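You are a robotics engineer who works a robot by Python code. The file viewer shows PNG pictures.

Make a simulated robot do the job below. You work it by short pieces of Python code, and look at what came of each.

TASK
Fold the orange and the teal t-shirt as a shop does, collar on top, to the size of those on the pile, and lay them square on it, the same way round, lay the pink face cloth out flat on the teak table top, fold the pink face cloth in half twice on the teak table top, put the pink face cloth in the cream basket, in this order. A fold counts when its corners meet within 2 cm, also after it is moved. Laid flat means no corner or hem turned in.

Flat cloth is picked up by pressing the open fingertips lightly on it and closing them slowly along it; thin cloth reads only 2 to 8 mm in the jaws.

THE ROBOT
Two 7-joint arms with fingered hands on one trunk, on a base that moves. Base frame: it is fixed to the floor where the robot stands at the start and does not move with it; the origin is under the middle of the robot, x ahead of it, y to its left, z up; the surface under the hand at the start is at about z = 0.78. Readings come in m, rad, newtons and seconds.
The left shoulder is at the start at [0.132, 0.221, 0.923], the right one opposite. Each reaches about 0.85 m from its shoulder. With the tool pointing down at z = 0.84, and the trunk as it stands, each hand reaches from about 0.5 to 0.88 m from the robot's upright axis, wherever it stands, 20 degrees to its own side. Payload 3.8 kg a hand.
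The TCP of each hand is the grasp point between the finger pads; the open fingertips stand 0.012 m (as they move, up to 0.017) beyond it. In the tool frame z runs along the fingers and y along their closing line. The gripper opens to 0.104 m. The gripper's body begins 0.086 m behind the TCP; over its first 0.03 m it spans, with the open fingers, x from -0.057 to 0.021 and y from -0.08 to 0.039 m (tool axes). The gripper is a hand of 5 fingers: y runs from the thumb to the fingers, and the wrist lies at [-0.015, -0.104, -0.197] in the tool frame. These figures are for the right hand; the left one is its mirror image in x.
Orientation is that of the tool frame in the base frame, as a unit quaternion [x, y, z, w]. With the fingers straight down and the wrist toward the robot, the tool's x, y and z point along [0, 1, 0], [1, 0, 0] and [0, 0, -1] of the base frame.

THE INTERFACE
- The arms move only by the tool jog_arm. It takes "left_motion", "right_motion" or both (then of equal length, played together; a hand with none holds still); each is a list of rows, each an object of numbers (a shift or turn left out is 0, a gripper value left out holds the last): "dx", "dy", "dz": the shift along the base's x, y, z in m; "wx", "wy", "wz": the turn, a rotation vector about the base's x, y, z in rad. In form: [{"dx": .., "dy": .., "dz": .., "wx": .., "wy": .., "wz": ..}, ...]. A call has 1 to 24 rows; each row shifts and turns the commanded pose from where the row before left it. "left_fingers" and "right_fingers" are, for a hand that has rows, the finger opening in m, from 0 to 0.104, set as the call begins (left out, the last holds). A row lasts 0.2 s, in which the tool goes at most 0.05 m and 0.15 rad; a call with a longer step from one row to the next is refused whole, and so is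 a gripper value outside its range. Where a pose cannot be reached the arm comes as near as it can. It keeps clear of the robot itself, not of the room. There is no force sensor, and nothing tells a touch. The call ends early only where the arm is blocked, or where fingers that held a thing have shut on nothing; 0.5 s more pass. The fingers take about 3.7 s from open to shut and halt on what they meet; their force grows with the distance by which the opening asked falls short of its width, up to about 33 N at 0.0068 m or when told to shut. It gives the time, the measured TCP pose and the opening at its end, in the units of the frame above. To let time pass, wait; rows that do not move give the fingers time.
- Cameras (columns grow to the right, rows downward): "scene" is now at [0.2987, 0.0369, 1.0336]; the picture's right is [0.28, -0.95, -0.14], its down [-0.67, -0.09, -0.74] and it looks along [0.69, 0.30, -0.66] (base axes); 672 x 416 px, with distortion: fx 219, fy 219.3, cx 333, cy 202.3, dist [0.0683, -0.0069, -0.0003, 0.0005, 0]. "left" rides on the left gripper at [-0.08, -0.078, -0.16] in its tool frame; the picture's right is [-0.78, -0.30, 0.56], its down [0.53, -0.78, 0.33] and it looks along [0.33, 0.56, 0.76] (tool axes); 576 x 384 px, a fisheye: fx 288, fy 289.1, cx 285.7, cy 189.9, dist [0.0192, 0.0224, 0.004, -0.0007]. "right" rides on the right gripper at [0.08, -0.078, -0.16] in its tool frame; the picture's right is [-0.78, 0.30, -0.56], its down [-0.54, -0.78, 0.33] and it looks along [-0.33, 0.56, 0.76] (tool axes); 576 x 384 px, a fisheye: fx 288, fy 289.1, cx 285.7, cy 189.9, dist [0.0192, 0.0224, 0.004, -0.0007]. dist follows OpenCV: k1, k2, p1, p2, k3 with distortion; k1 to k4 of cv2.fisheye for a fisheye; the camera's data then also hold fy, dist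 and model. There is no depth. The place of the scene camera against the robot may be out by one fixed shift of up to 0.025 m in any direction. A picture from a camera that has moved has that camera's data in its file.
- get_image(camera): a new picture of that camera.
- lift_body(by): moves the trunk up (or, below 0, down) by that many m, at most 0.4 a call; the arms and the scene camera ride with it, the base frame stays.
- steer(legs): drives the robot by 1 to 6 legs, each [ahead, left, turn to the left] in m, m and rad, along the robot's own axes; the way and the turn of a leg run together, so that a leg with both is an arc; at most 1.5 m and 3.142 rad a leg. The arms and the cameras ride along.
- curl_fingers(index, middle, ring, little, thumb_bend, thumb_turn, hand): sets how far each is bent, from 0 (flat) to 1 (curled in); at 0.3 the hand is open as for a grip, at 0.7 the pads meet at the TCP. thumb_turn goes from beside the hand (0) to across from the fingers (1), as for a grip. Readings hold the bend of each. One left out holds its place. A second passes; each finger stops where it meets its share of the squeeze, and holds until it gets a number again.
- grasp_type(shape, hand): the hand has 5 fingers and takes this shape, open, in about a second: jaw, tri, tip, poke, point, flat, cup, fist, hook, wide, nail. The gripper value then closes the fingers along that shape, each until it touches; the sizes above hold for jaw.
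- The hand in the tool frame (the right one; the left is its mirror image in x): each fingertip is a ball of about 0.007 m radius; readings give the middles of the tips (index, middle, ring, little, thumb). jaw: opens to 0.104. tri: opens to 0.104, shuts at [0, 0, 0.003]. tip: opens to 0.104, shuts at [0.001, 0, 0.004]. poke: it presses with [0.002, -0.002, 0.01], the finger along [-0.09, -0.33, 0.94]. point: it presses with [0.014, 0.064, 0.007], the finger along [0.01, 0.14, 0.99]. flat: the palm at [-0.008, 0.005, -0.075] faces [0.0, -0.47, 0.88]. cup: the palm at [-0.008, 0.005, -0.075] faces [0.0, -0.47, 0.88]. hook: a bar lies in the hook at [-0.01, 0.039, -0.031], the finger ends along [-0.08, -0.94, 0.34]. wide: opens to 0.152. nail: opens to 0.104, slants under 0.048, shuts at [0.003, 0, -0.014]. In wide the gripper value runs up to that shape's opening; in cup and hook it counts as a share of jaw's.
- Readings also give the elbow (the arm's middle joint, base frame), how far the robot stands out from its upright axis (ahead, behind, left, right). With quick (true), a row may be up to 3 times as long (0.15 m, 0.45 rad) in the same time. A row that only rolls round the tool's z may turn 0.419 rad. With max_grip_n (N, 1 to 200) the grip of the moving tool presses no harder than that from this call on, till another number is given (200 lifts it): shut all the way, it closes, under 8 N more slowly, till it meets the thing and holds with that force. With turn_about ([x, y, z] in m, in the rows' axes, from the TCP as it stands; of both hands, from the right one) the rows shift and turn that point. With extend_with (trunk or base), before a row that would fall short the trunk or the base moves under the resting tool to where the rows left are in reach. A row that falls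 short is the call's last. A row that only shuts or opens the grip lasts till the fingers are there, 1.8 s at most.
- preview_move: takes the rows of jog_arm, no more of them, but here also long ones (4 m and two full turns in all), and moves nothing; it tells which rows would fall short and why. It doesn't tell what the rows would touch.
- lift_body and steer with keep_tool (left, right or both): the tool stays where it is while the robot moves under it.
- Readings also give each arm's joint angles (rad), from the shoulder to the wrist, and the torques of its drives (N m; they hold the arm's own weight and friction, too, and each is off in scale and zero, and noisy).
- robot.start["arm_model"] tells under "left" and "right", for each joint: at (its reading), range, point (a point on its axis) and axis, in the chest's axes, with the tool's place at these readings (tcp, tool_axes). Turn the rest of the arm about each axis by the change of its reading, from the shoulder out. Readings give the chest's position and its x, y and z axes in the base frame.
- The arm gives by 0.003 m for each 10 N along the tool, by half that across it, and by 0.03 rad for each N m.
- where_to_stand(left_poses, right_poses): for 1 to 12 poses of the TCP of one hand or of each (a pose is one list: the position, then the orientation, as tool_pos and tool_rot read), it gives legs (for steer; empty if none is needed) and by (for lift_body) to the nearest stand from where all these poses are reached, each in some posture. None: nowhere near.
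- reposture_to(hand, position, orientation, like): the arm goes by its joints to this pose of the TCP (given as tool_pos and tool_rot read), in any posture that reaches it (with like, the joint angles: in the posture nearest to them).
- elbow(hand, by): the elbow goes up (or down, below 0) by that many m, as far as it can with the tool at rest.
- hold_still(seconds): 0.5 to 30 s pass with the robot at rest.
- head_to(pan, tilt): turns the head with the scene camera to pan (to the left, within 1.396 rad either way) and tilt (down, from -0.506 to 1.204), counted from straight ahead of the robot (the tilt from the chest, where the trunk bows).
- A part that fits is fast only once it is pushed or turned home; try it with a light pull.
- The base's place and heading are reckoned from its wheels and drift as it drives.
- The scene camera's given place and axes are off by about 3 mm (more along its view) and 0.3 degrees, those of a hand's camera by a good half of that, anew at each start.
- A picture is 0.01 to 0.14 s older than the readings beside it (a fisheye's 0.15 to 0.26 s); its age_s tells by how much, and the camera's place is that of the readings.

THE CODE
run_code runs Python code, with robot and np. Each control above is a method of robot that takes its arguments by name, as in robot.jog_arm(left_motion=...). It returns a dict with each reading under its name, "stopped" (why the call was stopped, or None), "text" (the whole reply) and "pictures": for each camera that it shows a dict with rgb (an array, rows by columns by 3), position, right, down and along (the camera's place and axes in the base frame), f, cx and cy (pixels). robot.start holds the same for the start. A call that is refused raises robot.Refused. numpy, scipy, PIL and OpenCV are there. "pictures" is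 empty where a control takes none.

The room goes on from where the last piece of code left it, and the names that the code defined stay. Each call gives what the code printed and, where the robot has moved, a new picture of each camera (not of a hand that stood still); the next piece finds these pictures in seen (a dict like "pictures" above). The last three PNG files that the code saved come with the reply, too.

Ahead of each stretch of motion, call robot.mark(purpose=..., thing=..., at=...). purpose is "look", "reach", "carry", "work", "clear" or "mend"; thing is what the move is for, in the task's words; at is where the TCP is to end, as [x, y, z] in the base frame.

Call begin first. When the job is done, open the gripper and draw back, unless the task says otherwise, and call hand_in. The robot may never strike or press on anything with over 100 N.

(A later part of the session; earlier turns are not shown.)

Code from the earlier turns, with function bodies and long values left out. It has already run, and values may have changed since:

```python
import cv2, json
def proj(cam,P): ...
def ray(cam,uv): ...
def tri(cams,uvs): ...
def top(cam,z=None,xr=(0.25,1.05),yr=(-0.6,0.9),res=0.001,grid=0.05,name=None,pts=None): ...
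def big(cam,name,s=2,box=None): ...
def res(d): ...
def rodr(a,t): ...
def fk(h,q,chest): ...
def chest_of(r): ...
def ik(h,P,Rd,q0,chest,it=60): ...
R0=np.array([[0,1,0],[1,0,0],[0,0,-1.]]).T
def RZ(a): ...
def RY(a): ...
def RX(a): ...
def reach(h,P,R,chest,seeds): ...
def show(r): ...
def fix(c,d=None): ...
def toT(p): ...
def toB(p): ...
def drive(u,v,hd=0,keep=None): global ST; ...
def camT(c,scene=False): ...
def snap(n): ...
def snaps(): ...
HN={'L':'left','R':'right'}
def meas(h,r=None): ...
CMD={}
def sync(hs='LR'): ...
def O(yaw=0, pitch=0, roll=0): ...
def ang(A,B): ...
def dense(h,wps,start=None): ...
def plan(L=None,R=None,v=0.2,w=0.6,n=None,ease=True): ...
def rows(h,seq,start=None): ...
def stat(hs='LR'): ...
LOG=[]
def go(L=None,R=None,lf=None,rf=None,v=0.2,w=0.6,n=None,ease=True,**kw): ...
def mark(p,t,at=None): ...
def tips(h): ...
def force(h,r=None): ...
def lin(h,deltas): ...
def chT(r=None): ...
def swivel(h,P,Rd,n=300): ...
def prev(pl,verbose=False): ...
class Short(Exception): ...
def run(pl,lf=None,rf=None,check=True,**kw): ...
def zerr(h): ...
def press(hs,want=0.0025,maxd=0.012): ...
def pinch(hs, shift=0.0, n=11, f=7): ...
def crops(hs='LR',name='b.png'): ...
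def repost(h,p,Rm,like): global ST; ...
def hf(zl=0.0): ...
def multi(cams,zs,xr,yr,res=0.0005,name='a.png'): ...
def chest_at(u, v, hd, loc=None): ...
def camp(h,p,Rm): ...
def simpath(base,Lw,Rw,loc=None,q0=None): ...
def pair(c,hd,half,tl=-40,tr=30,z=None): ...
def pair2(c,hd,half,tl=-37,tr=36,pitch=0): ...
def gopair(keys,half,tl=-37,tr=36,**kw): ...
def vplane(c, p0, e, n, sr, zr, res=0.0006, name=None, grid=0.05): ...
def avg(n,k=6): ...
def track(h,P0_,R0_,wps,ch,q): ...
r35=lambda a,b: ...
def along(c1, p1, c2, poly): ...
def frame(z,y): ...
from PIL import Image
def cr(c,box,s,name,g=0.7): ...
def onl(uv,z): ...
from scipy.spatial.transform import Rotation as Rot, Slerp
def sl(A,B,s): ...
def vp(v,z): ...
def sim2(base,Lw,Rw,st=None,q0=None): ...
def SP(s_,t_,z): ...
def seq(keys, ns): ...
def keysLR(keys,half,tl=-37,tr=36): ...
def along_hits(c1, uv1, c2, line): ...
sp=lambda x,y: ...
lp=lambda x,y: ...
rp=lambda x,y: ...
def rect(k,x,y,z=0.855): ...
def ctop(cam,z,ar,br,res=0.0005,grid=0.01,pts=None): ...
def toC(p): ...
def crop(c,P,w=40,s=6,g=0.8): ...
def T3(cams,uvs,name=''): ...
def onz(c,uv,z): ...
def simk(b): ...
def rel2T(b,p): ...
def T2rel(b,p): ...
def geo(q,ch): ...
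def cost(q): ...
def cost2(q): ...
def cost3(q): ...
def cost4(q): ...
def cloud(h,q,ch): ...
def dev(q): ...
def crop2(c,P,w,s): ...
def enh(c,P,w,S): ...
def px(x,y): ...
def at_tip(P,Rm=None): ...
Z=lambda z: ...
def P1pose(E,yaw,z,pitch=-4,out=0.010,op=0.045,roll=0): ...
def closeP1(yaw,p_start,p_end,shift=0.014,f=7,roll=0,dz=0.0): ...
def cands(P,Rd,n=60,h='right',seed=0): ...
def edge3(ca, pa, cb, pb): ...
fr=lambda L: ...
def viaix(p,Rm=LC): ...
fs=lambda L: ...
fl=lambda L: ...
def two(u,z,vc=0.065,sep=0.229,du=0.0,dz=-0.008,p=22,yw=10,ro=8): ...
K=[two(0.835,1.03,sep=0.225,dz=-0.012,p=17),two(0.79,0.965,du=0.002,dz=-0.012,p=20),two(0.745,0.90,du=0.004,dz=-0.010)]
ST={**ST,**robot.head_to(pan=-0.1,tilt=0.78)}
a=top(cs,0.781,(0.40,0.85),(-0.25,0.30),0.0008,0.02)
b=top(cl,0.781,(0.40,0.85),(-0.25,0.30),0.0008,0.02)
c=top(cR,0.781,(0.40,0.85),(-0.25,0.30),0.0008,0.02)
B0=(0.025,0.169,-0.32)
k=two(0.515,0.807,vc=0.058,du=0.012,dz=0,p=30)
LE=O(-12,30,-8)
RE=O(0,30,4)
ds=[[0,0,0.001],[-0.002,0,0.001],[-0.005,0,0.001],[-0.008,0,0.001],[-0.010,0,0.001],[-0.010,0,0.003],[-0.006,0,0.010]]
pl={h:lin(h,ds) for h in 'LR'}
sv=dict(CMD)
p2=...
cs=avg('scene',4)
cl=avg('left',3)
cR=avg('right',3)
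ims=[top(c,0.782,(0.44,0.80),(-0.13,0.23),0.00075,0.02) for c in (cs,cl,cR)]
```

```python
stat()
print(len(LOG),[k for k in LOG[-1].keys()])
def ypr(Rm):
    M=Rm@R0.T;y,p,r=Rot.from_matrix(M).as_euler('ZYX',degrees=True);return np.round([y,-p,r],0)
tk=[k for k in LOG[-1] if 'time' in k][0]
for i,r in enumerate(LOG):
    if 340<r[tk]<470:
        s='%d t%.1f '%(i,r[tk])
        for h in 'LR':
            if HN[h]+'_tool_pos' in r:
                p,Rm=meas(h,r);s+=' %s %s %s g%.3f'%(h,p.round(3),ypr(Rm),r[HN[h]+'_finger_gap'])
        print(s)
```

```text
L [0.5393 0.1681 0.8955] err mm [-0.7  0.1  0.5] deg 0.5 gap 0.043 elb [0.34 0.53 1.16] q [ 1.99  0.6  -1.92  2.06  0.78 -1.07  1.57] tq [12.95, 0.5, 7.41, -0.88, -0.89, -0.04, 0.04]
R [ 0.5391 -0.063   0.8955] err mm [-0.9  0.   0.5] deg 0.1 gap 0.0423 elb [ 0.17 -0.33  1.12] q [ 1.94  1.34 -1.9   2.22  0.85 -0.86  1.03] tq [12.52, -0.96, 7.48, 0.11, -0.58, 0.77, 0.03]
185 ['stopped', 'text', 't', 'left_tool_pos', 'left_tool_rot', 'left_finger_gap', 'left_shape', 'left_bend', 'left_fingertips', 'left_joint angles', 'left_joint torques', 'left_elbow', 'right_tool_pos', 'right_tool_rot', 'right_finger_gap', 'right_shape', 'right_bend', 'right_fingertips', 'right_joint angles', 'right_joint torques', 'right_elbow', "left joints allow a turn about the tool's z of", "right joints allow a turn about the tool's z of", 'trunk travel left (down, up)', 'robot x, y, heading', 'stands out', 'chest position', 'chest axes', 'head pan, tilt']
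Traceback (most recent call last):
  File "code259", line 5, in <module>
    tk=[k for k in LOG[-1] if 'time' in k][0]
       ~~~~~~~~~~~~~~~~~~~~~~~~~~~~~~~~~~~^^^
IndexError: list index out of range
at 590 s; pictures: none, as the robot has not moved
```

```python
for i,r in enumerate(LOG):
    if 330<r['t']<475:
        s='%d t%.1f '%(i,r['t'])
        for h in 'LR':
            if HN[h]+'_tool_pos' in r:
                p,Rm=meas(h,r);s+=' %s %s %s g%.3f'%(h,p.round(3),ypr(Rm),r[HN[h]+'_finger_gap'])
        print(s)
def pinkmask(im):
    im=im.astype(float);return (im[...,0]-im[...,1]>18)&(im[...,2]-im[...,1]>-4)
res=0.0005
for nm,c in (('scene',cs),('left',cl),('right',cR)):
    im=top(c,0.782,(0.44,0.80),(-0.13,0.23),res,0);m=pinkmask(cv2.GaussianBlur(im,(0,0),1.5))
    out=[]
    for v in (0.175,0.155,0.10,0.05,0.0,-0.055,-0.075):
        r_=np.nonzero(m[:,int((0.23-v)/res)])[0];out.append((v,round(0.80-r_.max()*res,4),round(0.80-r_.min()*res,4)))
    print(nm,out)
    out=[]
    for u in (0.485,0.52,0.60,0.68,0.73):
        r_=np.nonzero(m[int((0.80-u)/res)])[0];out.append((u,round(0.23-r_.min()*res,4),round(0.23-r_.max()*res,4)))
    print('   ',out)
```

```text
103 t331.2  L [ 0.59 -0.23  0.95] [-30.  15.  -0.] g0.000 R [ 0.721 -0.291  1.11 ] [20. -0.  0.] g0.028
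104 t339.3  L [0.805 0.5   0.845] [-18.   0.  -0.] g0.028 R [0.824 0.368 0.845] [55. -0.  0.] g0.028
105 t340.8  L [0.805 0.507 0.792] [-15.   0.  -0.] g0.026 R [0.823 0.372 0.792] [55.  0.  0.] g0.028
106 t344.6  L [0.806 0.506 0.792] [-15.   0.   0.] g0.000 R [0.823 0.373 0.793] [55.  0. -0.] g0.000
107 t345.9  L [0.806 0.507 0.827] [-15.   0.  -0.] g0.035 R [0.823 0.373 0.793] [55. -0.  0.] g0.000
108 t347.1  L [0.804 0.51  0.793] [-9.  4.  0.] g0.036 R [0.823 0.373 0.793] [55.  0.  0.] g0.000
109 t351.1  L [0.809 0.508 0.791] [-9.  4.  0.] g0.000 R [0.823 0.373 0.793] [55.  0.  0.] g0.000
110 t352.2  L [0.804 0.509 0.822] [-9.  4.  0.] g0.000 R [0.818 0.361 0.823] [55. -0.  0.] g0.000
111 t354.6  L [0.795 0.46  0.851] [-45.   2.   0.] g0.045 R [0.755 0.216 0.814] [45.  0.  0.] g0.000
112 t356.1  L [0.795 0.46  0.85 ] [-45.   2.  -0.] g0.045 R [0.722 0.165 0.798] [57.  0.  0.] g0.000
113 t358.4  L [0.795 0.46  0.85 ] [-45.   2.   0.] g0.045 R [0.712 0.152 0.87 ] [57.  0.  0.] g0.042
114 t362.1  L [0.877 0.43  0.835] [ 5. -3. -0.] g0.040 R [0.921 0.216 0.835] [24. -3. -0.] g0.042
115 t363.4  L [0.878 0.424 0.791] [ 5. -0. -0.] g0.041 R [0.922 0.212 0.791] [24. -0.  0.] g0.041
116 t366.6  L [0.867 0.422 0.792] [ 5. -0. -0.] g0.000 R [0.912 0.208 0.79 ] [24. -0.  0.] g0.013
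117 t367.9  L [0.866 0.423 0.795] [ 5. -0. -0.] g0.000 R [0.912 0.207 0.795] [24. -0.  0.] g0.009
118 t371.0  L [0.703 0.38  0.812] [ 5. 10. -0.] g0.000 R [0.749 0.167 0.812] [24. 10. -0.] g0.009
119 t374.1  L [0.655 0.368 0.865] [ 3. -3. -0.] g0.040 R [0.701 0.155 0.865] [26. -3.  0.] g0.038
120 t377.7  L [0.683 0.343 0.865] [-50.  -5.   0.] g0.040 R [0.677 0.146 0.845] [25. -2.  0.] g0.040
121 t380.0  L [0.744 0.164 0.815] [-77.  -5.  -0.] g0.045 R [ 0.702 -0.028  0.86 ] [48.  0. -0.] g0.040
122 t381.2  L [0.745 0.163 0.793] [-77.  -5.  -0.] g0.045 R [ 0.701 -0.028  0.861] [48.  0. -0.] g0.040
123 t383.8  L [0.742 0.176 0.793] [-77.  -9.  -0.] g0.002 R [ 0.701 -0.028  0.861] [48.  0. -0.] g0.040
124 t385.8  L [0.738 0.196 0.833] [-77.  -6.  -0.] g0.001 R [ 0.702 -0.028  0.86 ] [48.  0. -0.] g0.040
125 t388.6  L [0.705 0.342 0.82 ] [-76.  -0.   0.] g0.000 R [ 0.702 -0.028  0.86 ] [48.  0. -0.] g0.040
126 t389.5  L [0.704 0.349 0.817] [-76.  -0.   0.] g0.000 R [ 0.702 -0.028  0.86 ] [48.  0. -0.] g0.040
127 t392.5  L [0.698 0.371 0.82 ] [-76.  -0.   0.] g0.050 R [ 0.702 -0.028  0.86 ] [48.  0. -0.] g0.040
128 t394.3  L [0.683 0.385 0.876] [-76.  -0.   0.] g0.050 R [ 0.702 -0.028  0.86 ] [48.  0. -0.] g0.040
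129 t396.3  L [0.723 0.43  0.811] [-76.  -0.   0.] g0.050 R [ 0.702 -0.028  0.86 ] [48.  0. -0.] g0.040
130 t397.6  L [0.732 0.434 0.807] [-76.  -0.   0.] g0.050 R [ 0.702 -0.028  0.86 ] [48.  0. -0.] g0.040
131 t399.9  L [0.705 0.42  0.876] [-77.  -4.  -0.] g0.049 R [0.725 0.102 0.99 ] [43. 48. -0.] g0.040
132 t415.8  L [0.73  0.297 0.826] [-76.  -8.   4.] g0.044 R [ 0.656 -0.323  1.137] [-178.   78.  167.] g0.040
133 t417.1  L [0.731 0.297 0.796] [-76.  -8.   4.] g0.044 R [ 0.655 -0.324  1.138] [-179.   78.  167.] g0.040
134 t420.0  L [0.727 0.311 0.798] [-76.  -8.   4.] g0.001 R [ 0.655 -0.324  1.138] [-179.   78.  167.] g0.040
135 t422.2  L [0.726 0.312 0.84 ] [-77.   0.   4.] g0.000 R [ 0.656 -0.323  1.138] [-178.   78.  167.] g0.040
136 t426.2  L [ 0.887 -0.075  0.924] [-89.  10.   4.] g0.000 R [ 0.656 -0.323  1.138] [-178.   78.  167.] g0.040
137 t431.7  L [ 0.892 -0.242  0.849] [-90.  11.   4.] g0.000 R [ 0.656 -0.323  1.138] [-178.   78.  167.] g0.040
138 t433.6  L [ 0.892 -0.278  0.812] [-90.  11.   4.] g0.000 R [ 0.656 -0.323  1.138] [-178.   78.  167.] g0.040
139 t434.6  L [ 0.893 -0.28   0.807] [-90.  11.   4.] g0.000 R [ 0.655 -0.323  1.138] [-178.   78.  167.] g0.040
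140 t437.9  L [ 0.884 -0.264  0.895] [-88.   8.   4.] g0.034 R [ 0.656 -0.323  1.138] [-178.   78.  167.] g0.040
141 t439.3  L [ 0.887 -0.165  0.894] [-88.   6.   4.] g0.034 R [ 0.656 -0.323  1.138] [-178.   78.  167.] g0.040
142 t440.6  L [ 0.896 -0.213  0.837] [-90.  19.   4.] g0.034 R [ 0.656 -0.323  1.138] [-178.   78.  167.] g0.040
143 t449.1  L [ 0.816 -0.212  0.824] [-90.  -4. -14.] g0.000 R [ 0.656 -0.323  1.138] [-178.   78.  167.] g0.040
144 t451.0  L [ 0.826 -0.211  0.8  ] [-90.  -4. -14.] g0.000 R [ 0.656 -0.323  1.138] [-178.   78.  167.] g0.040
145 t453.2  L [ 0.897 -0.214  0.843] [-90.  19.   4.] g0.000 R [ 0.656 -0.323  1.138] [-178.   78.  167.] g0.040
146 t457.1  L [ 0.89  -0.275  0.852] [-81.  -6.   3.] g0.040 R [ 0.656 -0.323  1.138] [-178.   78.  167.] g0.040
147 t459.1  L [ 0.889 -0.285  0.799] [-81.  -7.   5.] g0.040 R [ 0.655 -0.323  1.138] [-179.   78.  168.] g0.040
148 t461.8  L [ 0.886 -0.271  0.801] [-81.  -7.   5.] g0.002 R [ 0.655 -0.323  1.138] [-179.   78.  167.] g0.040
149 t463.8  L [ 0.887 -0.254  0.849] [-84.   3.   4.] g0.001 R [ 0.656 -0.323  1.138] [-179.   78.  168.] g0.040
150 t465.4  L [ 0.891 -0.237  0.888] [-87.  10.   4.] g0.001 R [ 0.656 -0.323  1.138] [-179.   78.  168.] g0.040
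151 t467.2  L [ 0.891 -0.225  0.946] [-88.  10.   4.] g0.001 R [ 0.656 -0.323  1.138] [-179.   78.  167.] g0.040
152 t469.5  L [ 0.893 -0.268  0.928] [-88.  22.   4.] g0.002 R [ 0.656 -0.323  1.137] [-178.   78.  167.] g0.040
153 t472.8  L [ 0.899 -0.1    0.866] [-88.  16.   1.] g0.001 R [ 0.656 -0.323  1.138] [-179.   78.  168.] g0.040
scene [(0.175, np.float64(0.44), np.float64(0.663)), (0.155, np.float64(0.48), np.float64(0.6845)), (0.1, np.float64(0.483), np.float64(0.7395)), (0.05, np.float64(0.4815), np.float64(0.695)), (0.0, np.float64(0.4815), np.float64(0.754)), (-0.055, np.float64(0.4735), np.float64(0.746)), (-0.075, np.float64(0.471), np.float64(0.744))]
    [(0.485, np.float64(0.19), np.float64(-0.081)), (0.52, np.float64(0.186), np.float64(-0.0805)), (0.6, np.float64(0.1935), np.float64(-0.08)), (0.68, np.float64(0.169), np.float64(-0.0745)), (0.73, np.float64(0.145), np.float64(-0.079))]
left [(0.175, np.float64(0.478), np.float64(0.753)), (0.155, np.float64(0.4795), np.float64(0.7525)), (0.1, np.float64(0.4845), np.float64(0.7535)), (0.05, np.float64(0.4825), np.float64(0.763)), (0.0, np.float64(0.4825), np.float64(0.755)), (-0.055, np.float64(0.476), np.float64(0.746)), (-0.075, np.float64(0.474), np.float64(0.744))]
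    [(0.485, np.float64(0.1855), np.float64(-0.0835)), (0.52, np.float64(0.1825), np.float64(-0.083)), (0.6, np.float64(0.19), np.float64(-0.082)), (0.68, np.float64(0.171), np.float64(-0.0765)), (0.73, np.float64(0.1705), np.float64(-0.082))]
right [(0.175, np.float64(0.4955), np.float64(0.7455)), (0.155, np.float64(0.4805), np.float64(0.7445)), (0.1, np.float64(0.4805), np.float64(0.7455)), (0.05, np.float64(0.478), np.float64(0.7535)), (0.0, np.float64(0.478), np.float64(0.746)), (-0.055, np.float64(0.471), np.float64(0.7375)), (-0.075, np.float64(0.468), np.float64(0.736))]
    [(0.485, np.float64(0.161), np.float64(-0.084)), (0.52, np.float64(0.1805), np.float64(-0.0835)), (0.6, np.float64(0.1885), np.float64(-0.0825)), (0.68, np.float64(0.184), np.float64(-0.0795)), (0.73, np.float64(0.1805), np.float64(-0.0845))]
at 590 s; pictures: none, as the robot has not moved
```

```python
EL=np.array([0.751,0.156]);ER=np.array([0.741,-0.059])
PL=P1pose(EL,-10,0.835,-3,0.010,0.043);PR=P1pose(ER,10,0.835,-3,0.010,0.043)
mark('reach','pink face cloth',[PL[0][0],PL[0][1],0.79])
go(L=[(np.array([0.66,0.163,0.875]),O(-11,2,-1)),PL],R=[(np.array([0.655,-0.062,0.875]),O(9,2,1)),PR],v=0.18)
cs=avg('scene',3);cl=avg('left',3);cR=avg('right',3)
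ims=[top(c,0.782,(0.62,0.80),(-0.13,0.23),0.0005,0.02) for c in (cl,cR,cs)]
Image.fromarray(np.vstack(ims)).save('a.png')
for nm,c in (('scene',cs),('left',cl),('right',cR)):
    im=top(c,0.782,(0.44,0.80),(-0.13,0.23),res,0);m=pinkmask(cv2.GaussianBlur(im,(0,0),1.5))
    out=[]
    for v in (0.175,0.155,0.135,-0.035,-0.055,-0.075):
        r_=np.nonzero(m[:,int((0.23-v)/res)])[0]
        if len(r_): out.append((v,float(round(0.80-r_.max()*res,4)),float(round(0.80-r_.min()*res,4))))
    print(nm,out)
```

```text
L [0.7315 0.1594 0.8354] err mm [-0.8  0.1  0.4] deg 0.1 gap 0.043 elb [0.37 0.38 1.1 ] q [ 1.73  0.05 -1.83  0.76  1.38 -0.88  0.69] tq [17.55, 0.43, 4.65, -1.27, -0.45, 0.6, 0.04]
R [ 0.7223 -0.0619  0.8352] err mm [-0.   0.4  0.2] deg 0.1 gap 0.0423 elb [ 0.33 -0.21  1.11] q [ 1.78  0.65 -1.86  1.13  1.48 -0.78  0.4 ] tq [24.76, -0.59, 6.6, -0.4, -0.09, 1.04, 0.08]
scene [(0.175, 0.44, 0.7525), (0.155, 0.4795, 0.7515), (0.135, 0.483, 0.751), (-0.035, 0.4775, 0.748), (-0.055, 0.4735, 0.746), (-0.075, 0.4715, 0.7445)]
left [(0.175, 0.6165, 0.7445), (0.155, 0.6045, 0.744), (0.135, 0.5915, 0.7445), (-0.035, 0.65, 0.74), (-0.055, 0.6645, 0.7395), (-0.075, 0.6775, 0.738)]
right [(0.175, 0.6745, 0.744), (0.155, 0.6615, 0.7435), (0.135, 0.6475, 0.7435), (-0.035, 0.581, 0.739), (-0.055, 0.5945, 0.738), (-0.075, 0.6065, 0.737)]
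at 592 s; pictures: scene, right, left, a.png
```

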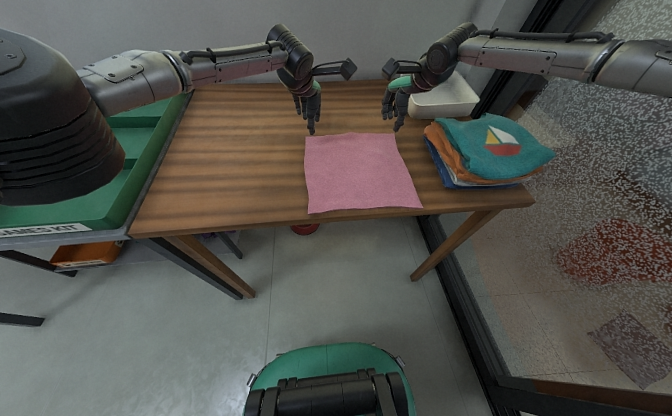

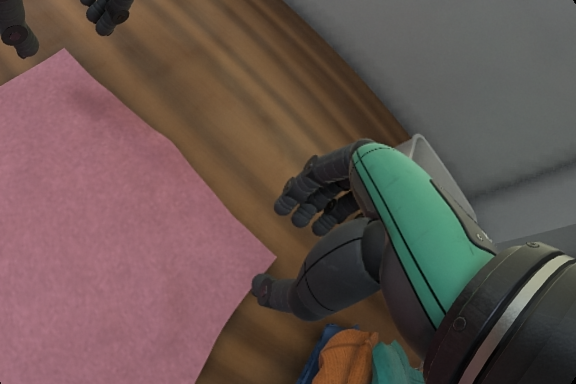

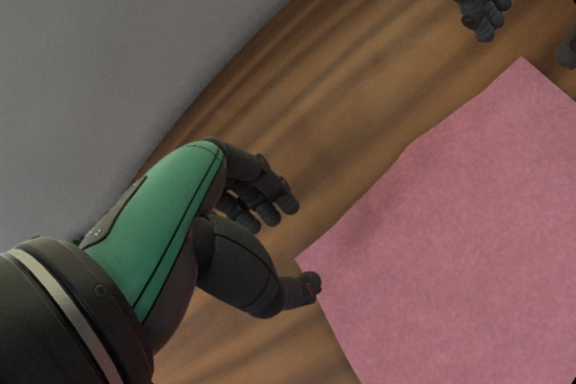

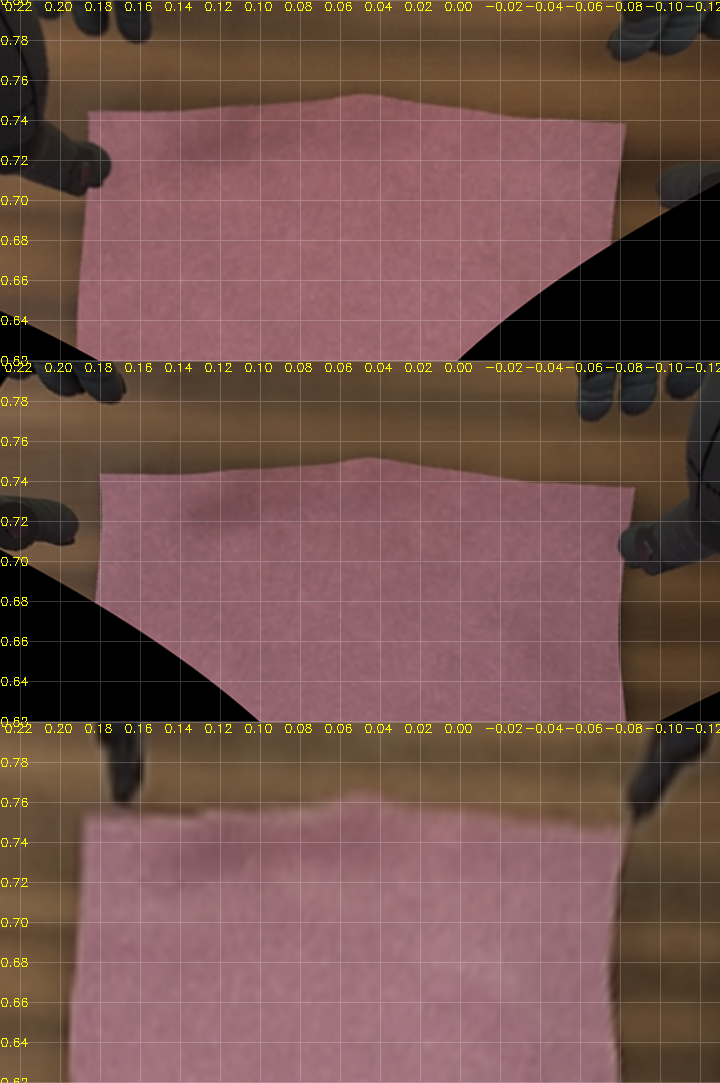

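```python
EL=np.array([0.744,0.161]);ER=np.array([0.738,-0.056])
PL=P1pose(EL,-10,0.7895,-1,0.010,0.043);PR=P1pose(ER,10,0.7895,-1,0.010,0.043)
mark('reach','pink face cloth',PL[0])
go(L=[(PL[0]+Z(0.012),PL[1]),PL],R=[(PR[0]+Z(0.012),PR[1]),PR],n=5)
press('LR',want=0.0026,maxd=0.006)
print(tips('L').round(3),tips('R').round(3))
c0l=snap('left');c0r=snap('right')
pinch('LR',shift=-0.012,n=13,f=7)
cs=avg('scene',2);cl=avg('left',2);cR=avg('right',2)
Image.fromarray(np.vstack([np.hstack([enh(c0l,CMD['L'][0],80,560),enh(c0r,CMD['R'][0],80,560)]),np.hstack([enh(cl,CMD['L'][0],80,560),enh(cR,CMD['R'][0],80,560)])])).save('a.png')
```

```text
L [0.7245 0.1645 0.7919] err mm [-0.8  0.2  2.4] deg 0.3 gap 0.0434 elb [0.37 0.39 1.08] q [ 1.67  0.09 -1.87  0.83  1.27 -0.79  0.8 ] tq [15.97, -0.81, 4.59, -1.32, -0.19, 0.23, -0.06]
R [ 0.7187 -0.0591  0.7919] err mm [-0.6  0.2  2.4] deg 0.1 gap 0.0428 elb [ 0.33 -0.21  1.09] q [ 1.7   0.65 -1.87  1.14  1.39 -0.67  0.48] tq [21.95, -0.44, 5.54, -0.28, -0.1, 0.65, -0.01]
L [0.7245 0.1645 0.7919] err mm [-0.8  0.2  2.4] deg 0.3 gap 0.0434 elb [0.37 0.39 1.08] q [ 1.67  0.09 -1.87  0.83  1.27 -0.79  0.8 ] tq [15.97, -0.81, 4.59, -1.32, -0.19, 0.23, -0.06]
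R [ 0.7187 -0.0591  0.7919] err mm [-0.6  0.2  2.4] deg 0.1 gap 0.0428 elb [ 0.33 -0.21  1.09] q [ 1.7   0.65 -1.87  1.14  1.39 -0.67  0.48] tq [21.95, -0.44, 5.54, -0.28, -0.1, 0.65, -0.01]
[[0.751 0.154 0.786]
 [0.754 0.171 0.787]
 [0.757 0.186 0.791]
 [0.762 0.201 0.803]
 [0.696 0.17  0.79 ]] [[ 0.747 -0.048  0.787]
 [ 0.748 -0.065  0.787]
 [ 0.753 -0.081  0.792]
 [ 0.757 -0.096  0.803]
 [ 0.689 -0.064  0.789]]
L [0.7125 0.166  0.793 ] err mm [-1.  -0.4  3.5] deg 0.2 gap 0.0 elb [0.38 0.4  1.09] q [ 1.71  0.13 -1.92  0.94  1.25 -0.79  0.88] tq [14.81, 0.66, 4.01, -1.84, -0.45, 0.11, -0.06]
R [ 0.7069 -0.0605  0.7927] err mm [-0.6  0.8  3.2] deg 0.3 gap 0.0 elb [ 0.32 -0.22  1.09] q [ 1.72  0.7  -1.88  1.22  1.34 -0.67  0.53] tq [19.94, 0.35, 5.24, -0.55, -0.22, 0.04, -0.08]
L [[-0.0061, 0.0054, 0.004], [0.0123, 0.0026, 0.0053], [0.0282, -0.0002, -0.0001], [0.0429, 0.002, -0.0123], [0.0007, -0.0133, 0.0046]]
R [[0.0062, 0.0018, 0.0038], [-0.011, 0.0037, 0.0041], [-0.0266, -0.0004, 0.0004], [-0.0429, 0.0018, -0.0125], [-0.0009, -0.0142, 0.0038]]
origin 217 177 scale 3.5
origin 193 179 scale 3.5
origin 211 162 scale 3.5
origin 198 164 scale 3.5
at 596 s; pictures: scene, right, left, a.png
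```

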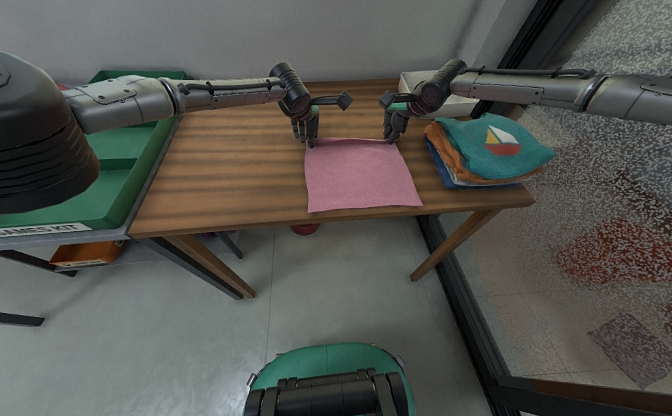

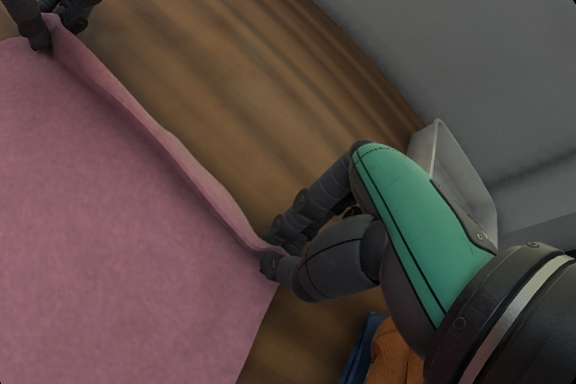

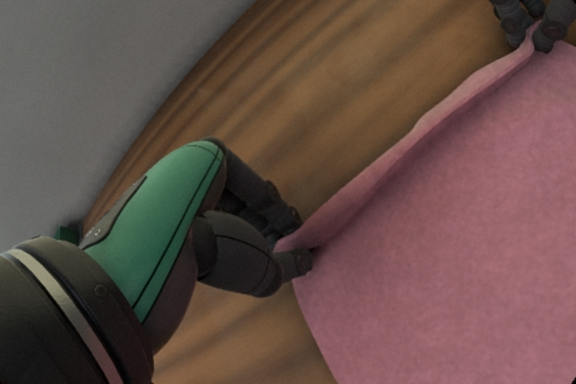

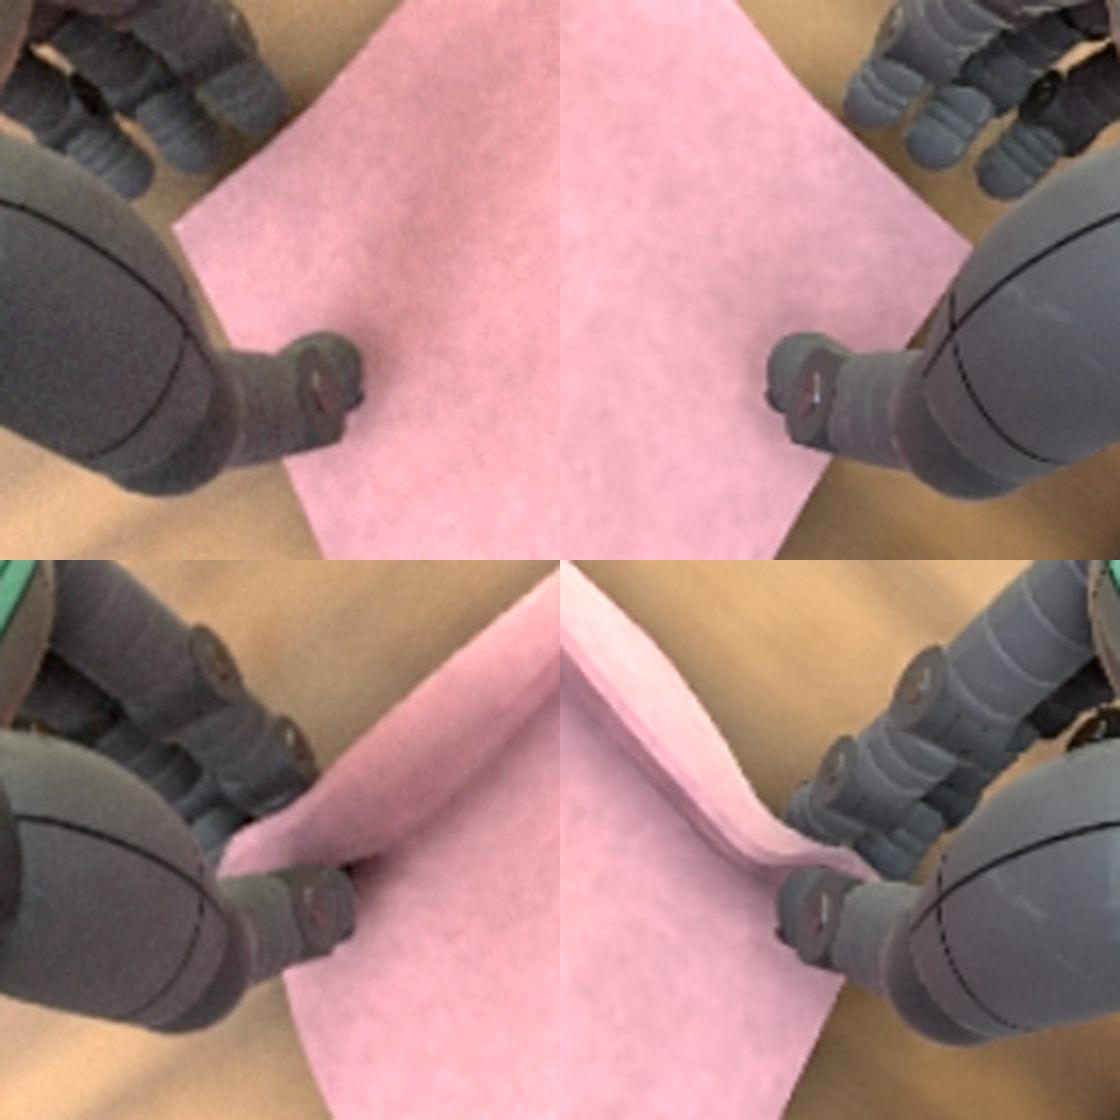

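```python
pL,pR=CMD['L'][0].copy(),CMD['R'][0].copy()
eL=np.array([0.544,0.166,0.813]);eR=np.array([0.535,-0.0595,0.813])
def arcw(p,e,yaw):
    return [(np.r_[p[:2]+(e[:2]-p[:2])*s,z],O(yaw,pt)) for s,z,pt in ((0.07,0.822,0),(0.3,0.851,3),(0.6,0.855,6),(0.86,0.835,9),(1,e[2],11))]
mark('work','pink face cloth',eL)
go(L=arcw(pL,eL,-10),R=arcw(pR,eR,10),v=0.09)
print(ST['left_fingertips'],ST['right_fingertips'])
cs=avg('scene',4);cl=avg('left',3);cR=avg('right',3)
ims=[top(c,0.782,(0.44,0.68),(-0.13,0.23),0.0005,0.02) for c in (cl,cR,cs)]
Image.fromarray(np.vstack(ims)).save('a.png')
```

```text
L [0.5438 0.1658 0.8141] err mm [-0.2 -0.2  1.1] deg 0.4 gap 0.0 elb [0.35 0.5  1.13] q [ 1.85  0.48 -2.04  1.96  0.56 -1.11  1.74] tq [12.8, 0.43, 6.94, -0.63, -0.77, -0.19, -0.06]
R [ 0.5342 -0.0587  0.8133] err mm [-0.8  0.8  0.3] deg 0.1 gap 0.0 elb [ 0.19 -0.33  1.1 ] q [ 1.73  1.29 -1.94  2.17  0.5  -0.75  1.23] tq [12.42, -0.17, 6.88, 0.5, -0.52, 0.41, -0.01]
[[-0.0061, 0.0049, 0.0052], [0.0114, 0.004, 0.006], [0.0282, -0.0002, -0.0001], [0.0429, 0.002, -0.0123], [0.0011, -0.0123, 0.0036]] [[0.0058, 0.0046, 0.0046], [-0.011, 0.0039, 0.005], [-0.0266, -0.0004, 0.0004], [-0.0429, 0.0018, -0.0125], [0.0, -0.0115, 0.0043]]
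at 600 s; pictures: scene, right, left, a.png
```

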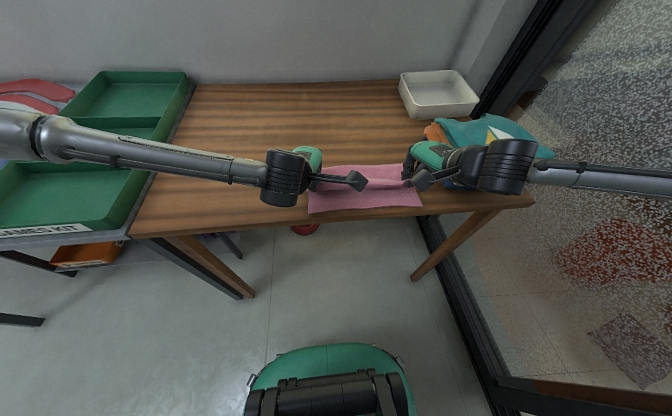

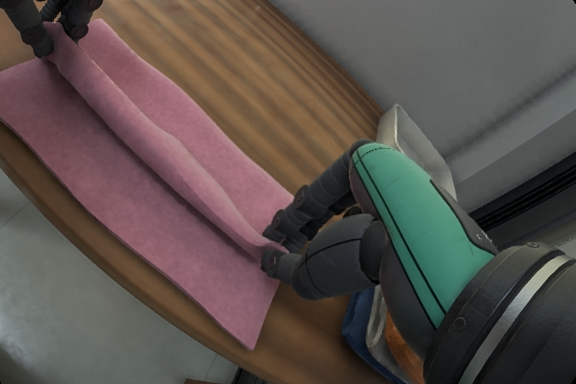

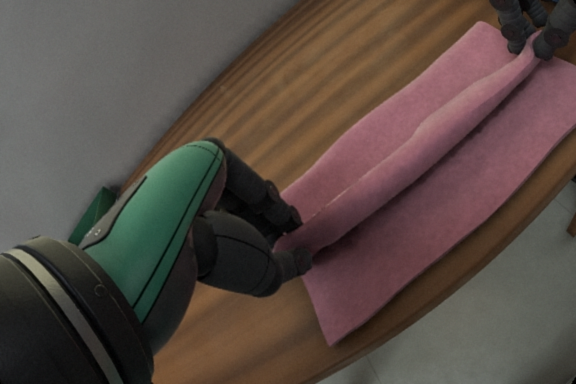

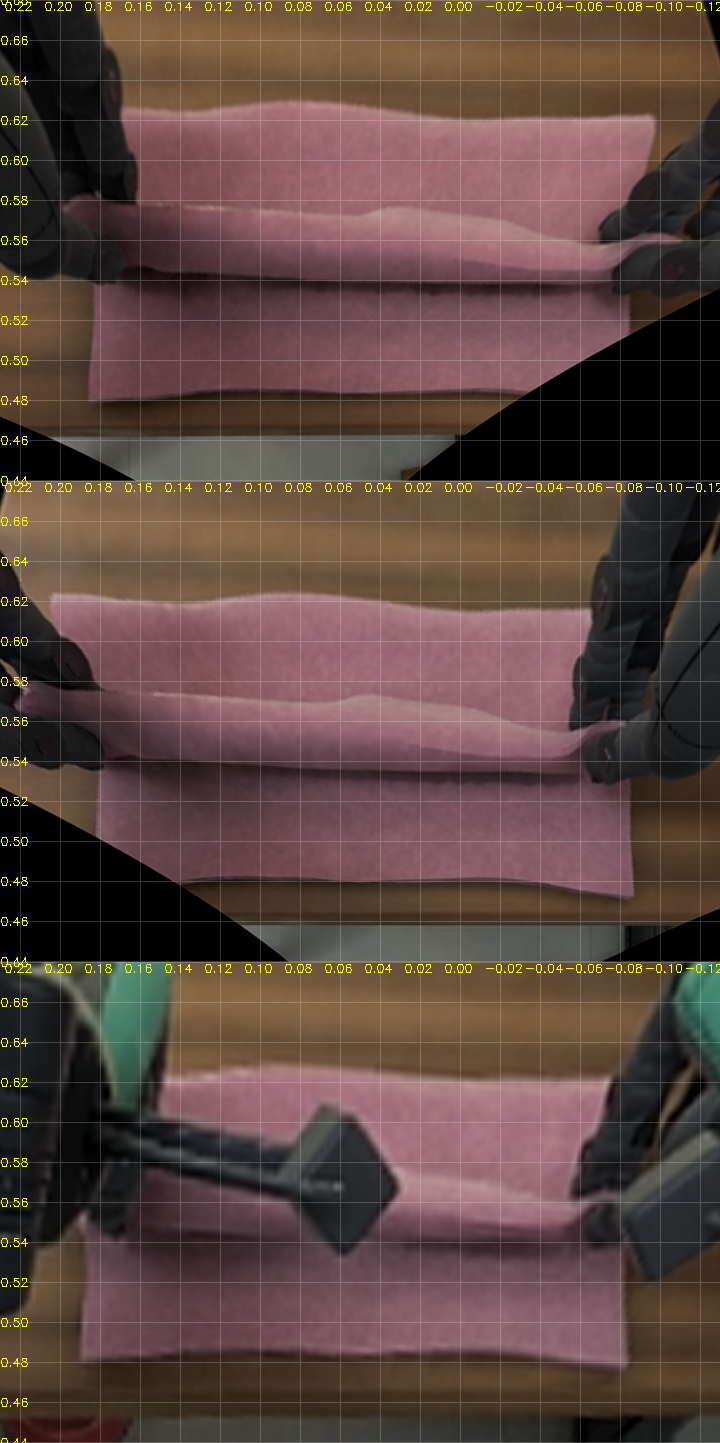

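```python
run({'L':lin('L',[[-0.0015,0,-0.001]]*2),'R':lin('R',[[-0.001,0,-0.0005]]*2)},check=False)
mark('clear','pink face cloth',[0.50,0.166,0.87])
ds=[[0,0,0],[-0.001,0,0],[-0.003,0,0],[-0.005,0,0],[-0.007,0,0],[-0.009,0,0],[-0.010,0,0],[-0.010,0,0],[-0.008,0,0.002],[-0.004,0,0.010]]
pl={h:lin(h,ds) for h in 'LR'}
sv=dict(CMD)
for h in 'LR': CMD[h]=pl[h][-1]
p2=plan(L=[(np.array([0.495,0.19,0.87]),O(-12,5,0))],R=[(np.array([0.49,-0.05,0.87]),O(12,5,0))],v=0.1)
CMD.update(sv)
run({h:pl[h]+p2[h] for h in 'LR'},lf=0.04,rf=0.04)
cs=avg('scene',4);cl=avg('left',3);cR=avg('right',3)
ims=[top(c,0.784,(0.44,0.68),(-0.13,0.23),0.0005,0.02) for c in (cl,cR,cs)]
Image.fromarray(np.vstack(ims)).save('a.png')
```

```text
L [0.5408 0.1657 0.8111] err mm [-0.2 -0.3  0.1] deg 0.2 gap 0.0 elb [0.35 0.5  1.12] q [ 1.84  0.48 -2.04  1.97  0.54 -1.12  1.75] tq [13.53, 0.58, 6.84, -0.37, -0.72, -0.32, -0.02]
R [ 0.532  -0.0592  0.8122] err mm [-1.   0.3  0.2] deg 0.1 gap 0.0 elb [ 0.19 -0.33  1.1 ] q [ 1.72  1.29 -1.94  2.18  0.5  -0.75  1.23] tq [12.66, 0.56, 6.98, 1.18, -0.72, 0.07, 0.05]
L [0.4943 0.19   0.8705] err mm [-0.7  0.   0.5] deg 0.4 gap 0.0407 elb [0.33 0.54 1.16] q [ 2.    0.64 -1.97  2.18  0.8  -1.15  1.6 ] tq [12.21, -0.16, 6.93, -0.63, -0.84, -0.11, 0.05]
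R [ 0.49   -0.0497  0.8702] err mm [-0.   0.3  0.2] deg 0.1 gap 0.0385 elb [ 0.16 -0.34  1.11] q [ 1.88  1.39 -1.89  2.34  0.85 -0.93  0.99] tq [11.69, -1.07, 7.08, 0.74, -0.69, 0.6, 0.1]
at 605 s; pictures: scene, right, left, a.png
```

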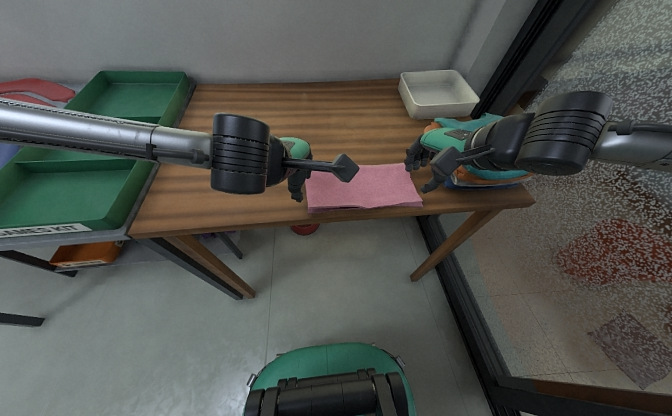

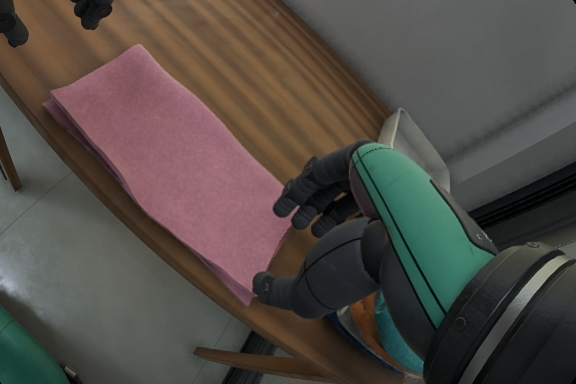

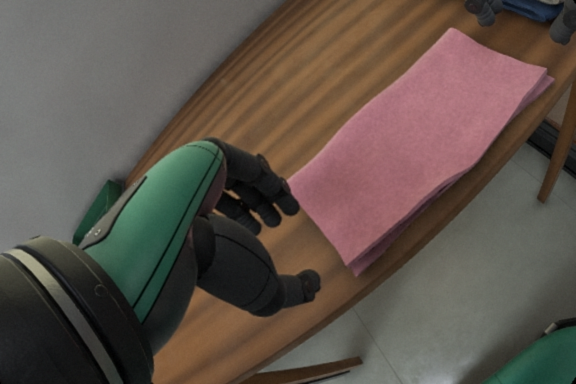

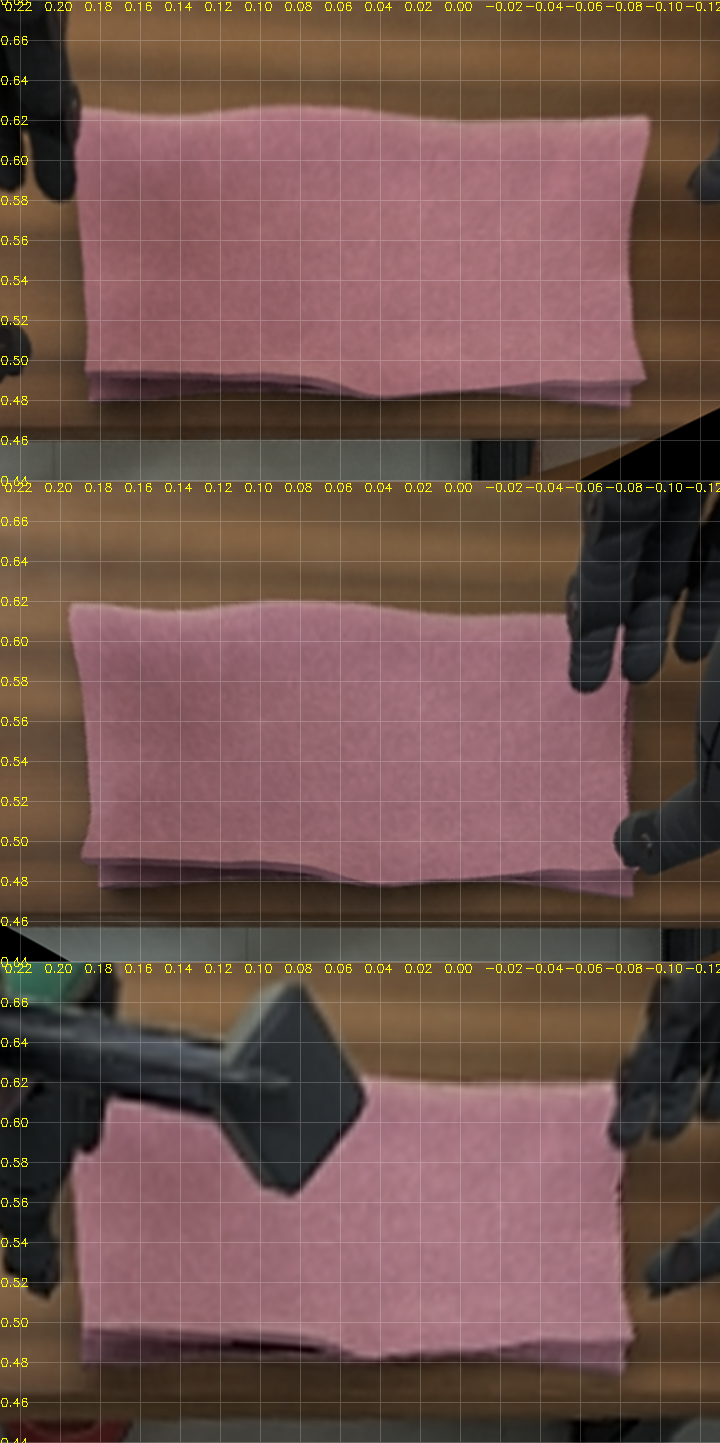

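```python
NL=np.array([0.484,0.184,0.784]);NR=np.array([0.478,-0.086,0.784])
rowsim=[]
for P in (NL,NR): rowsim.append(np.hstack([crop(c,P,20,12) for c in (cl,cR,cs)]))
Image.fromarray(np.vstack(rowsim)).save('a.png')
print(cl['position'].round(3),cR['position'].round(3),cs['position'].round(3))
```

```text
[0.387 0.131 1.023] [0.384 0.01  1.022] [0.207 0.165 1.214]
at 605 s; pictures: a.png
```

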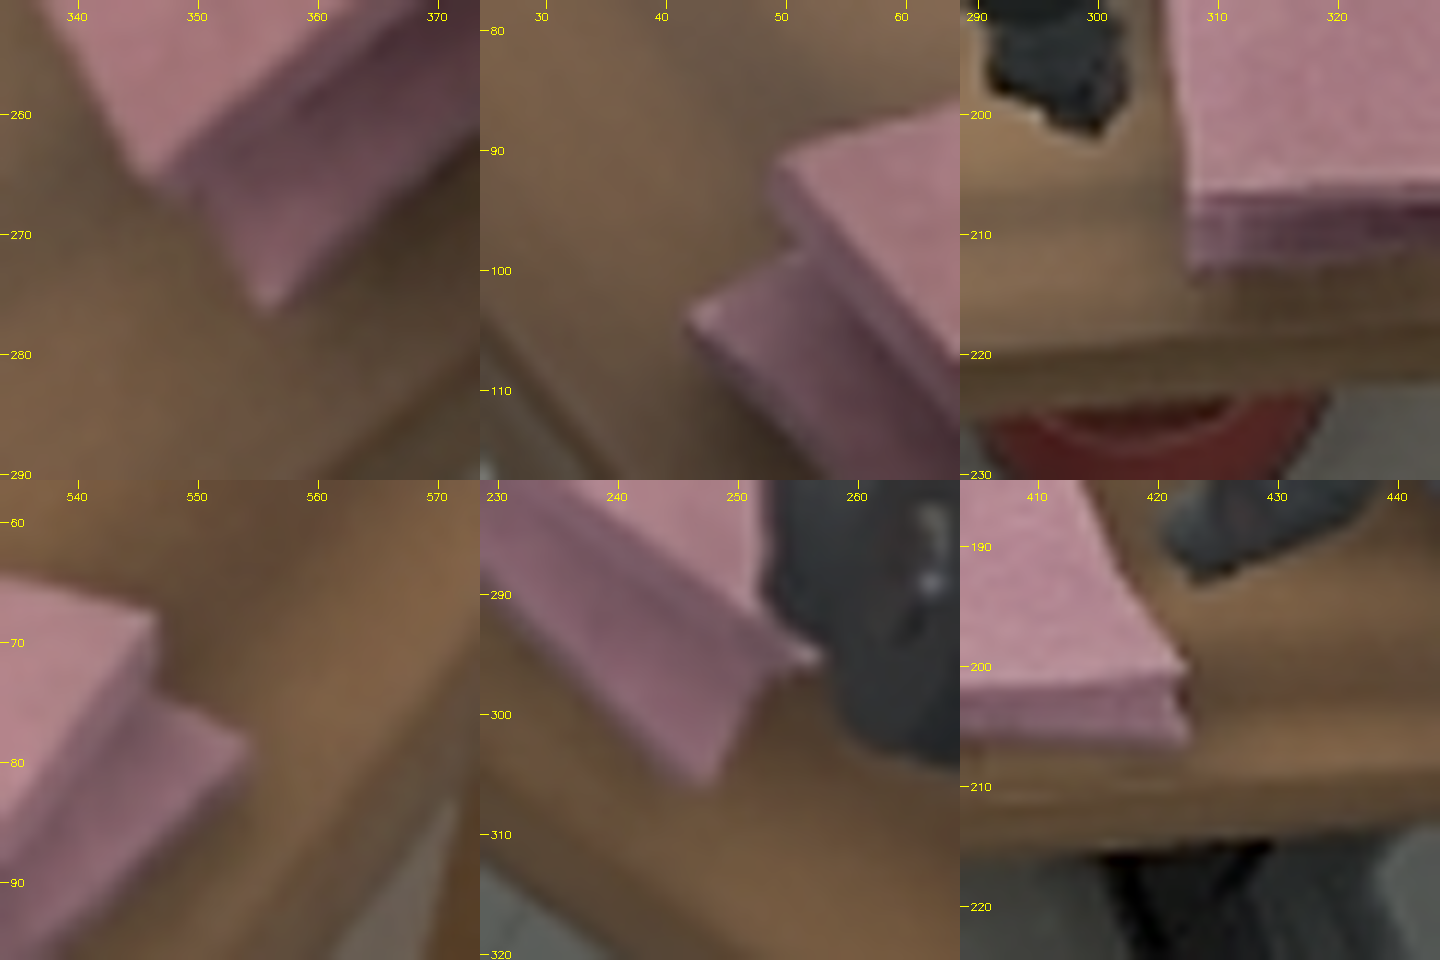

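```python
def rel(cams,bot,topc):
    b,eb=tri(cams,bot);t,et=tri(cams,topc);print(b.round(4),t.round(4),'offset mm',((t-b)*1000).round(1),eb,et);return b,t
rel([cl,cR],[(355.7,276.3),(41.6,103.6)],[(345.8,265.6),(49.2,90.4)])
rel([cl,cR],[(554.3,78.3),(247.2,305.8)],[(546.7,67.6),(256.8,295.3)])
rel([cl,cR,cs],[(355.7,276.3),(41.6,103.6),(307.5,212.3)],[(345.8,265.6),(49.2,90.4),(307.5,206.3)])
rel([cl,cR,cs],[(554.3,78.3),(247.2,305.8),(422.5,205.8)],[(546.7,67.6),(256.8,295.3),(422.4,200.2)]);
```

```text
[0.4817 0.1873 0.7758] [0.4904 0.186  0.7899] offset mm [ 8.6 -1.3 14.1] [0.0012, 0.0012] [0.0011, 0.0011]
[ 0.4765 -0.088   0.7799] [ 0.4862 -0.087   0.7899] offset mm [ 9.7  0.9 10. ] [0.0022, 0.0022] [0.0017, 0.0017]
[0.483  0.1883 0.7762] [0.4918 0.1873 0.7893] offset mm [ 8.8 -1.  13.1] [0.001, 0.0027, 0.0032] [0.001, 0.0023, 0.0026]
[ 0.4754 -0.0841  0.7841] [ 0.4851 -0.0836  0.7934] offset mm [9.7 0.5 9.3] [0.0018, 0.0034, 0.0025] [0.0013, 0.0028, 0.0023]
at 605 s; pictures: none, as the robot has not moved
```

```python
E2=np.array([0.541,0.184])
P2=P1pose(E2,90,0.832,-5,0.010,0.045)
LW=(np.array([0.55,0.37,0.89]),O(-50,18,0))
pl=plan(L=[(np.array([0.52,0.30,0.89]),O(-32,12,0)),LW],R=[(np.array([0.52,0.05,0.872]),O(52,0,0)),P2],v=0.18,w=0.7)
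print(len(pl['R']),prev(pl,True))
print(min(np.linalg.norm(camp('L',*a)-camp('R',*b)) for a,b in zip(pl['L'],pl['R'])),min(np.linalg.norm(a[0]-b[0]) for a,b in zip(pl['L'],pl['R'])))
sim2(B0,[LW],[P2,(np.array([0.541,0.15,0.793]),O(90,-9)),(np.array([0.538,0.06,0.874]),O(90,-4)),(np.array([0.535,-0.034,0.816]),O(90,0)),(np.array([0.535,-0.085,0.816]),O(90,0)),(np.array([0.50,-0.06,0.87]),O(45,15)),(np.array([0.485,-0.045,0.80]),O(0,25)),(np.array([0.45,-0.045,0.785]),O(0,50))])
```

```text
every row is in reach
12 True
0.13932477204187435 0.21419850606388458
L 0 e0.000 m0.35(j3) elb [0.18 0.66 1.13] wr [0.46 0.5  1.05] q [ 2.16  1.29 -2.21  1.95  2.12 -0.4  -0.66]
R 0 e0.000 m0.80(j3) elb [ 0.35 -0.17  1.1 ] wr [0.56 0.08 1.04] q [ 1.75  0.51 -1.77  1.49  1.96 -0.93 -0.76]
R 1 e0.000 m0.74(j3) elb [ 0.35 -0.17  1.09] wr [0.56 0.08 1.  ] q [ 1.71  0.49 -1.82  1.45  1.91 -0.91 -0.76]
R 2 e0.000 m0.81(j5) elb [ 0.31 -0.24  1.12] wr [ 0.55 -0.03  1.08] q [ 1.8   0.8  -1.73  1.61  2.05 -1.06 -0.91]
R 3 e0.000 m0.72(j5) elb [ 0.26 -0.28  1.09] wr [ 0.55 -0.14  1.01] q [ 1.66  1.   -1.71  1.55  2.15 -1.06 -1.24]
R 4 e0.000 m0.68(j5) elb [ 0.25 -0.3   1.09] wr [ 0.55 -0.19  1.01] q [ 1.65  1.07 -1.7   1.49  2.18 -1.13 -1.36]
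R 5 e0.000 m0.38(j4) elb [ 0.13 -0.34  1.1 ] wr [ 0.4  -0.18  1.03] q [ 1.71  1.51 -1.76  2.13  1.7  -0.48 -0.33]
R 6 e0.000 m0.13(j4) elb [ 0.17 -0.33  1.07] wr [ 0.31 -0.06  0.93] q [ 1.4   1.32 -1.89  2.39 -0.2  -1.08  1.75]
R 7 e0.000 m0.24(j4) elb [ 0.17 -0.32  1.03] wr [ 0.23 -0.06  0.83] q [ 1.13  1.22 -2.05  2.27 -1.03 -1.41  2.13]
at 605 s; pictures: scene
```

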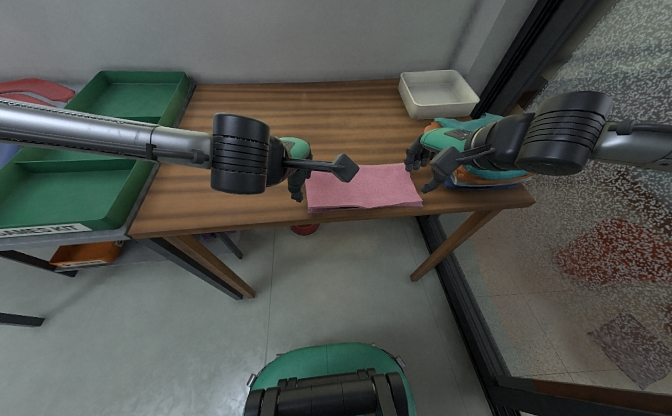

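```python
robot.hold_still(seconds=0.5)
mark('reach','pink face cloth',[P2[0][0],P2[0][1],0.792])
run(pl,rf=0.045)
cs=avg('scene',4);cl=avg('left',3);cR=avg('right',3)
ims=[top(c,0.784,(0.44,0.68),(-0.13,0.23),0.0005,0.02) for c in (cl,cR,cs)]
Image.fromarray(np.vstack(ims)).save('a.png')
Image.fromarray(np.hstack([enh(cR,np.array([0.52,0.184,0.785]),80,720),enh(cl,np.array([0.54,0.184,0.785]),70,720)])).save('b.png')
```

```text
L [0.5502 0.3708 0.8905] err mm [0.2 0.8 0.5] deg 0.2 gap 0.0407 elb [0.18 0.67 1.12] q [ 2.01  1.32 -2.04  1.95  2.05 -0.44 -0.61] tq [9.6, -2.55, 7.84, -0.1, 0.2, 0.71, 0.04]
R [0.5401 0.1647 0.832 ] err mm [-0.9  0.7  0. ] deg 0.1 gap 0.043 elb [ 0.35 -0.17  1.1 ] q [ 1.72  0.52 -1.72  1.49  1.93 -0.96 -0.74] tq [22.52, -0.02, 7.77, 0.32, 0.3, 0.82, 0.08]
origin 159 137 scale 4.5
origin 345 68 scale 5.142857142857143
at 608 s; pictures: scene, right, left, a.png, b.png
```

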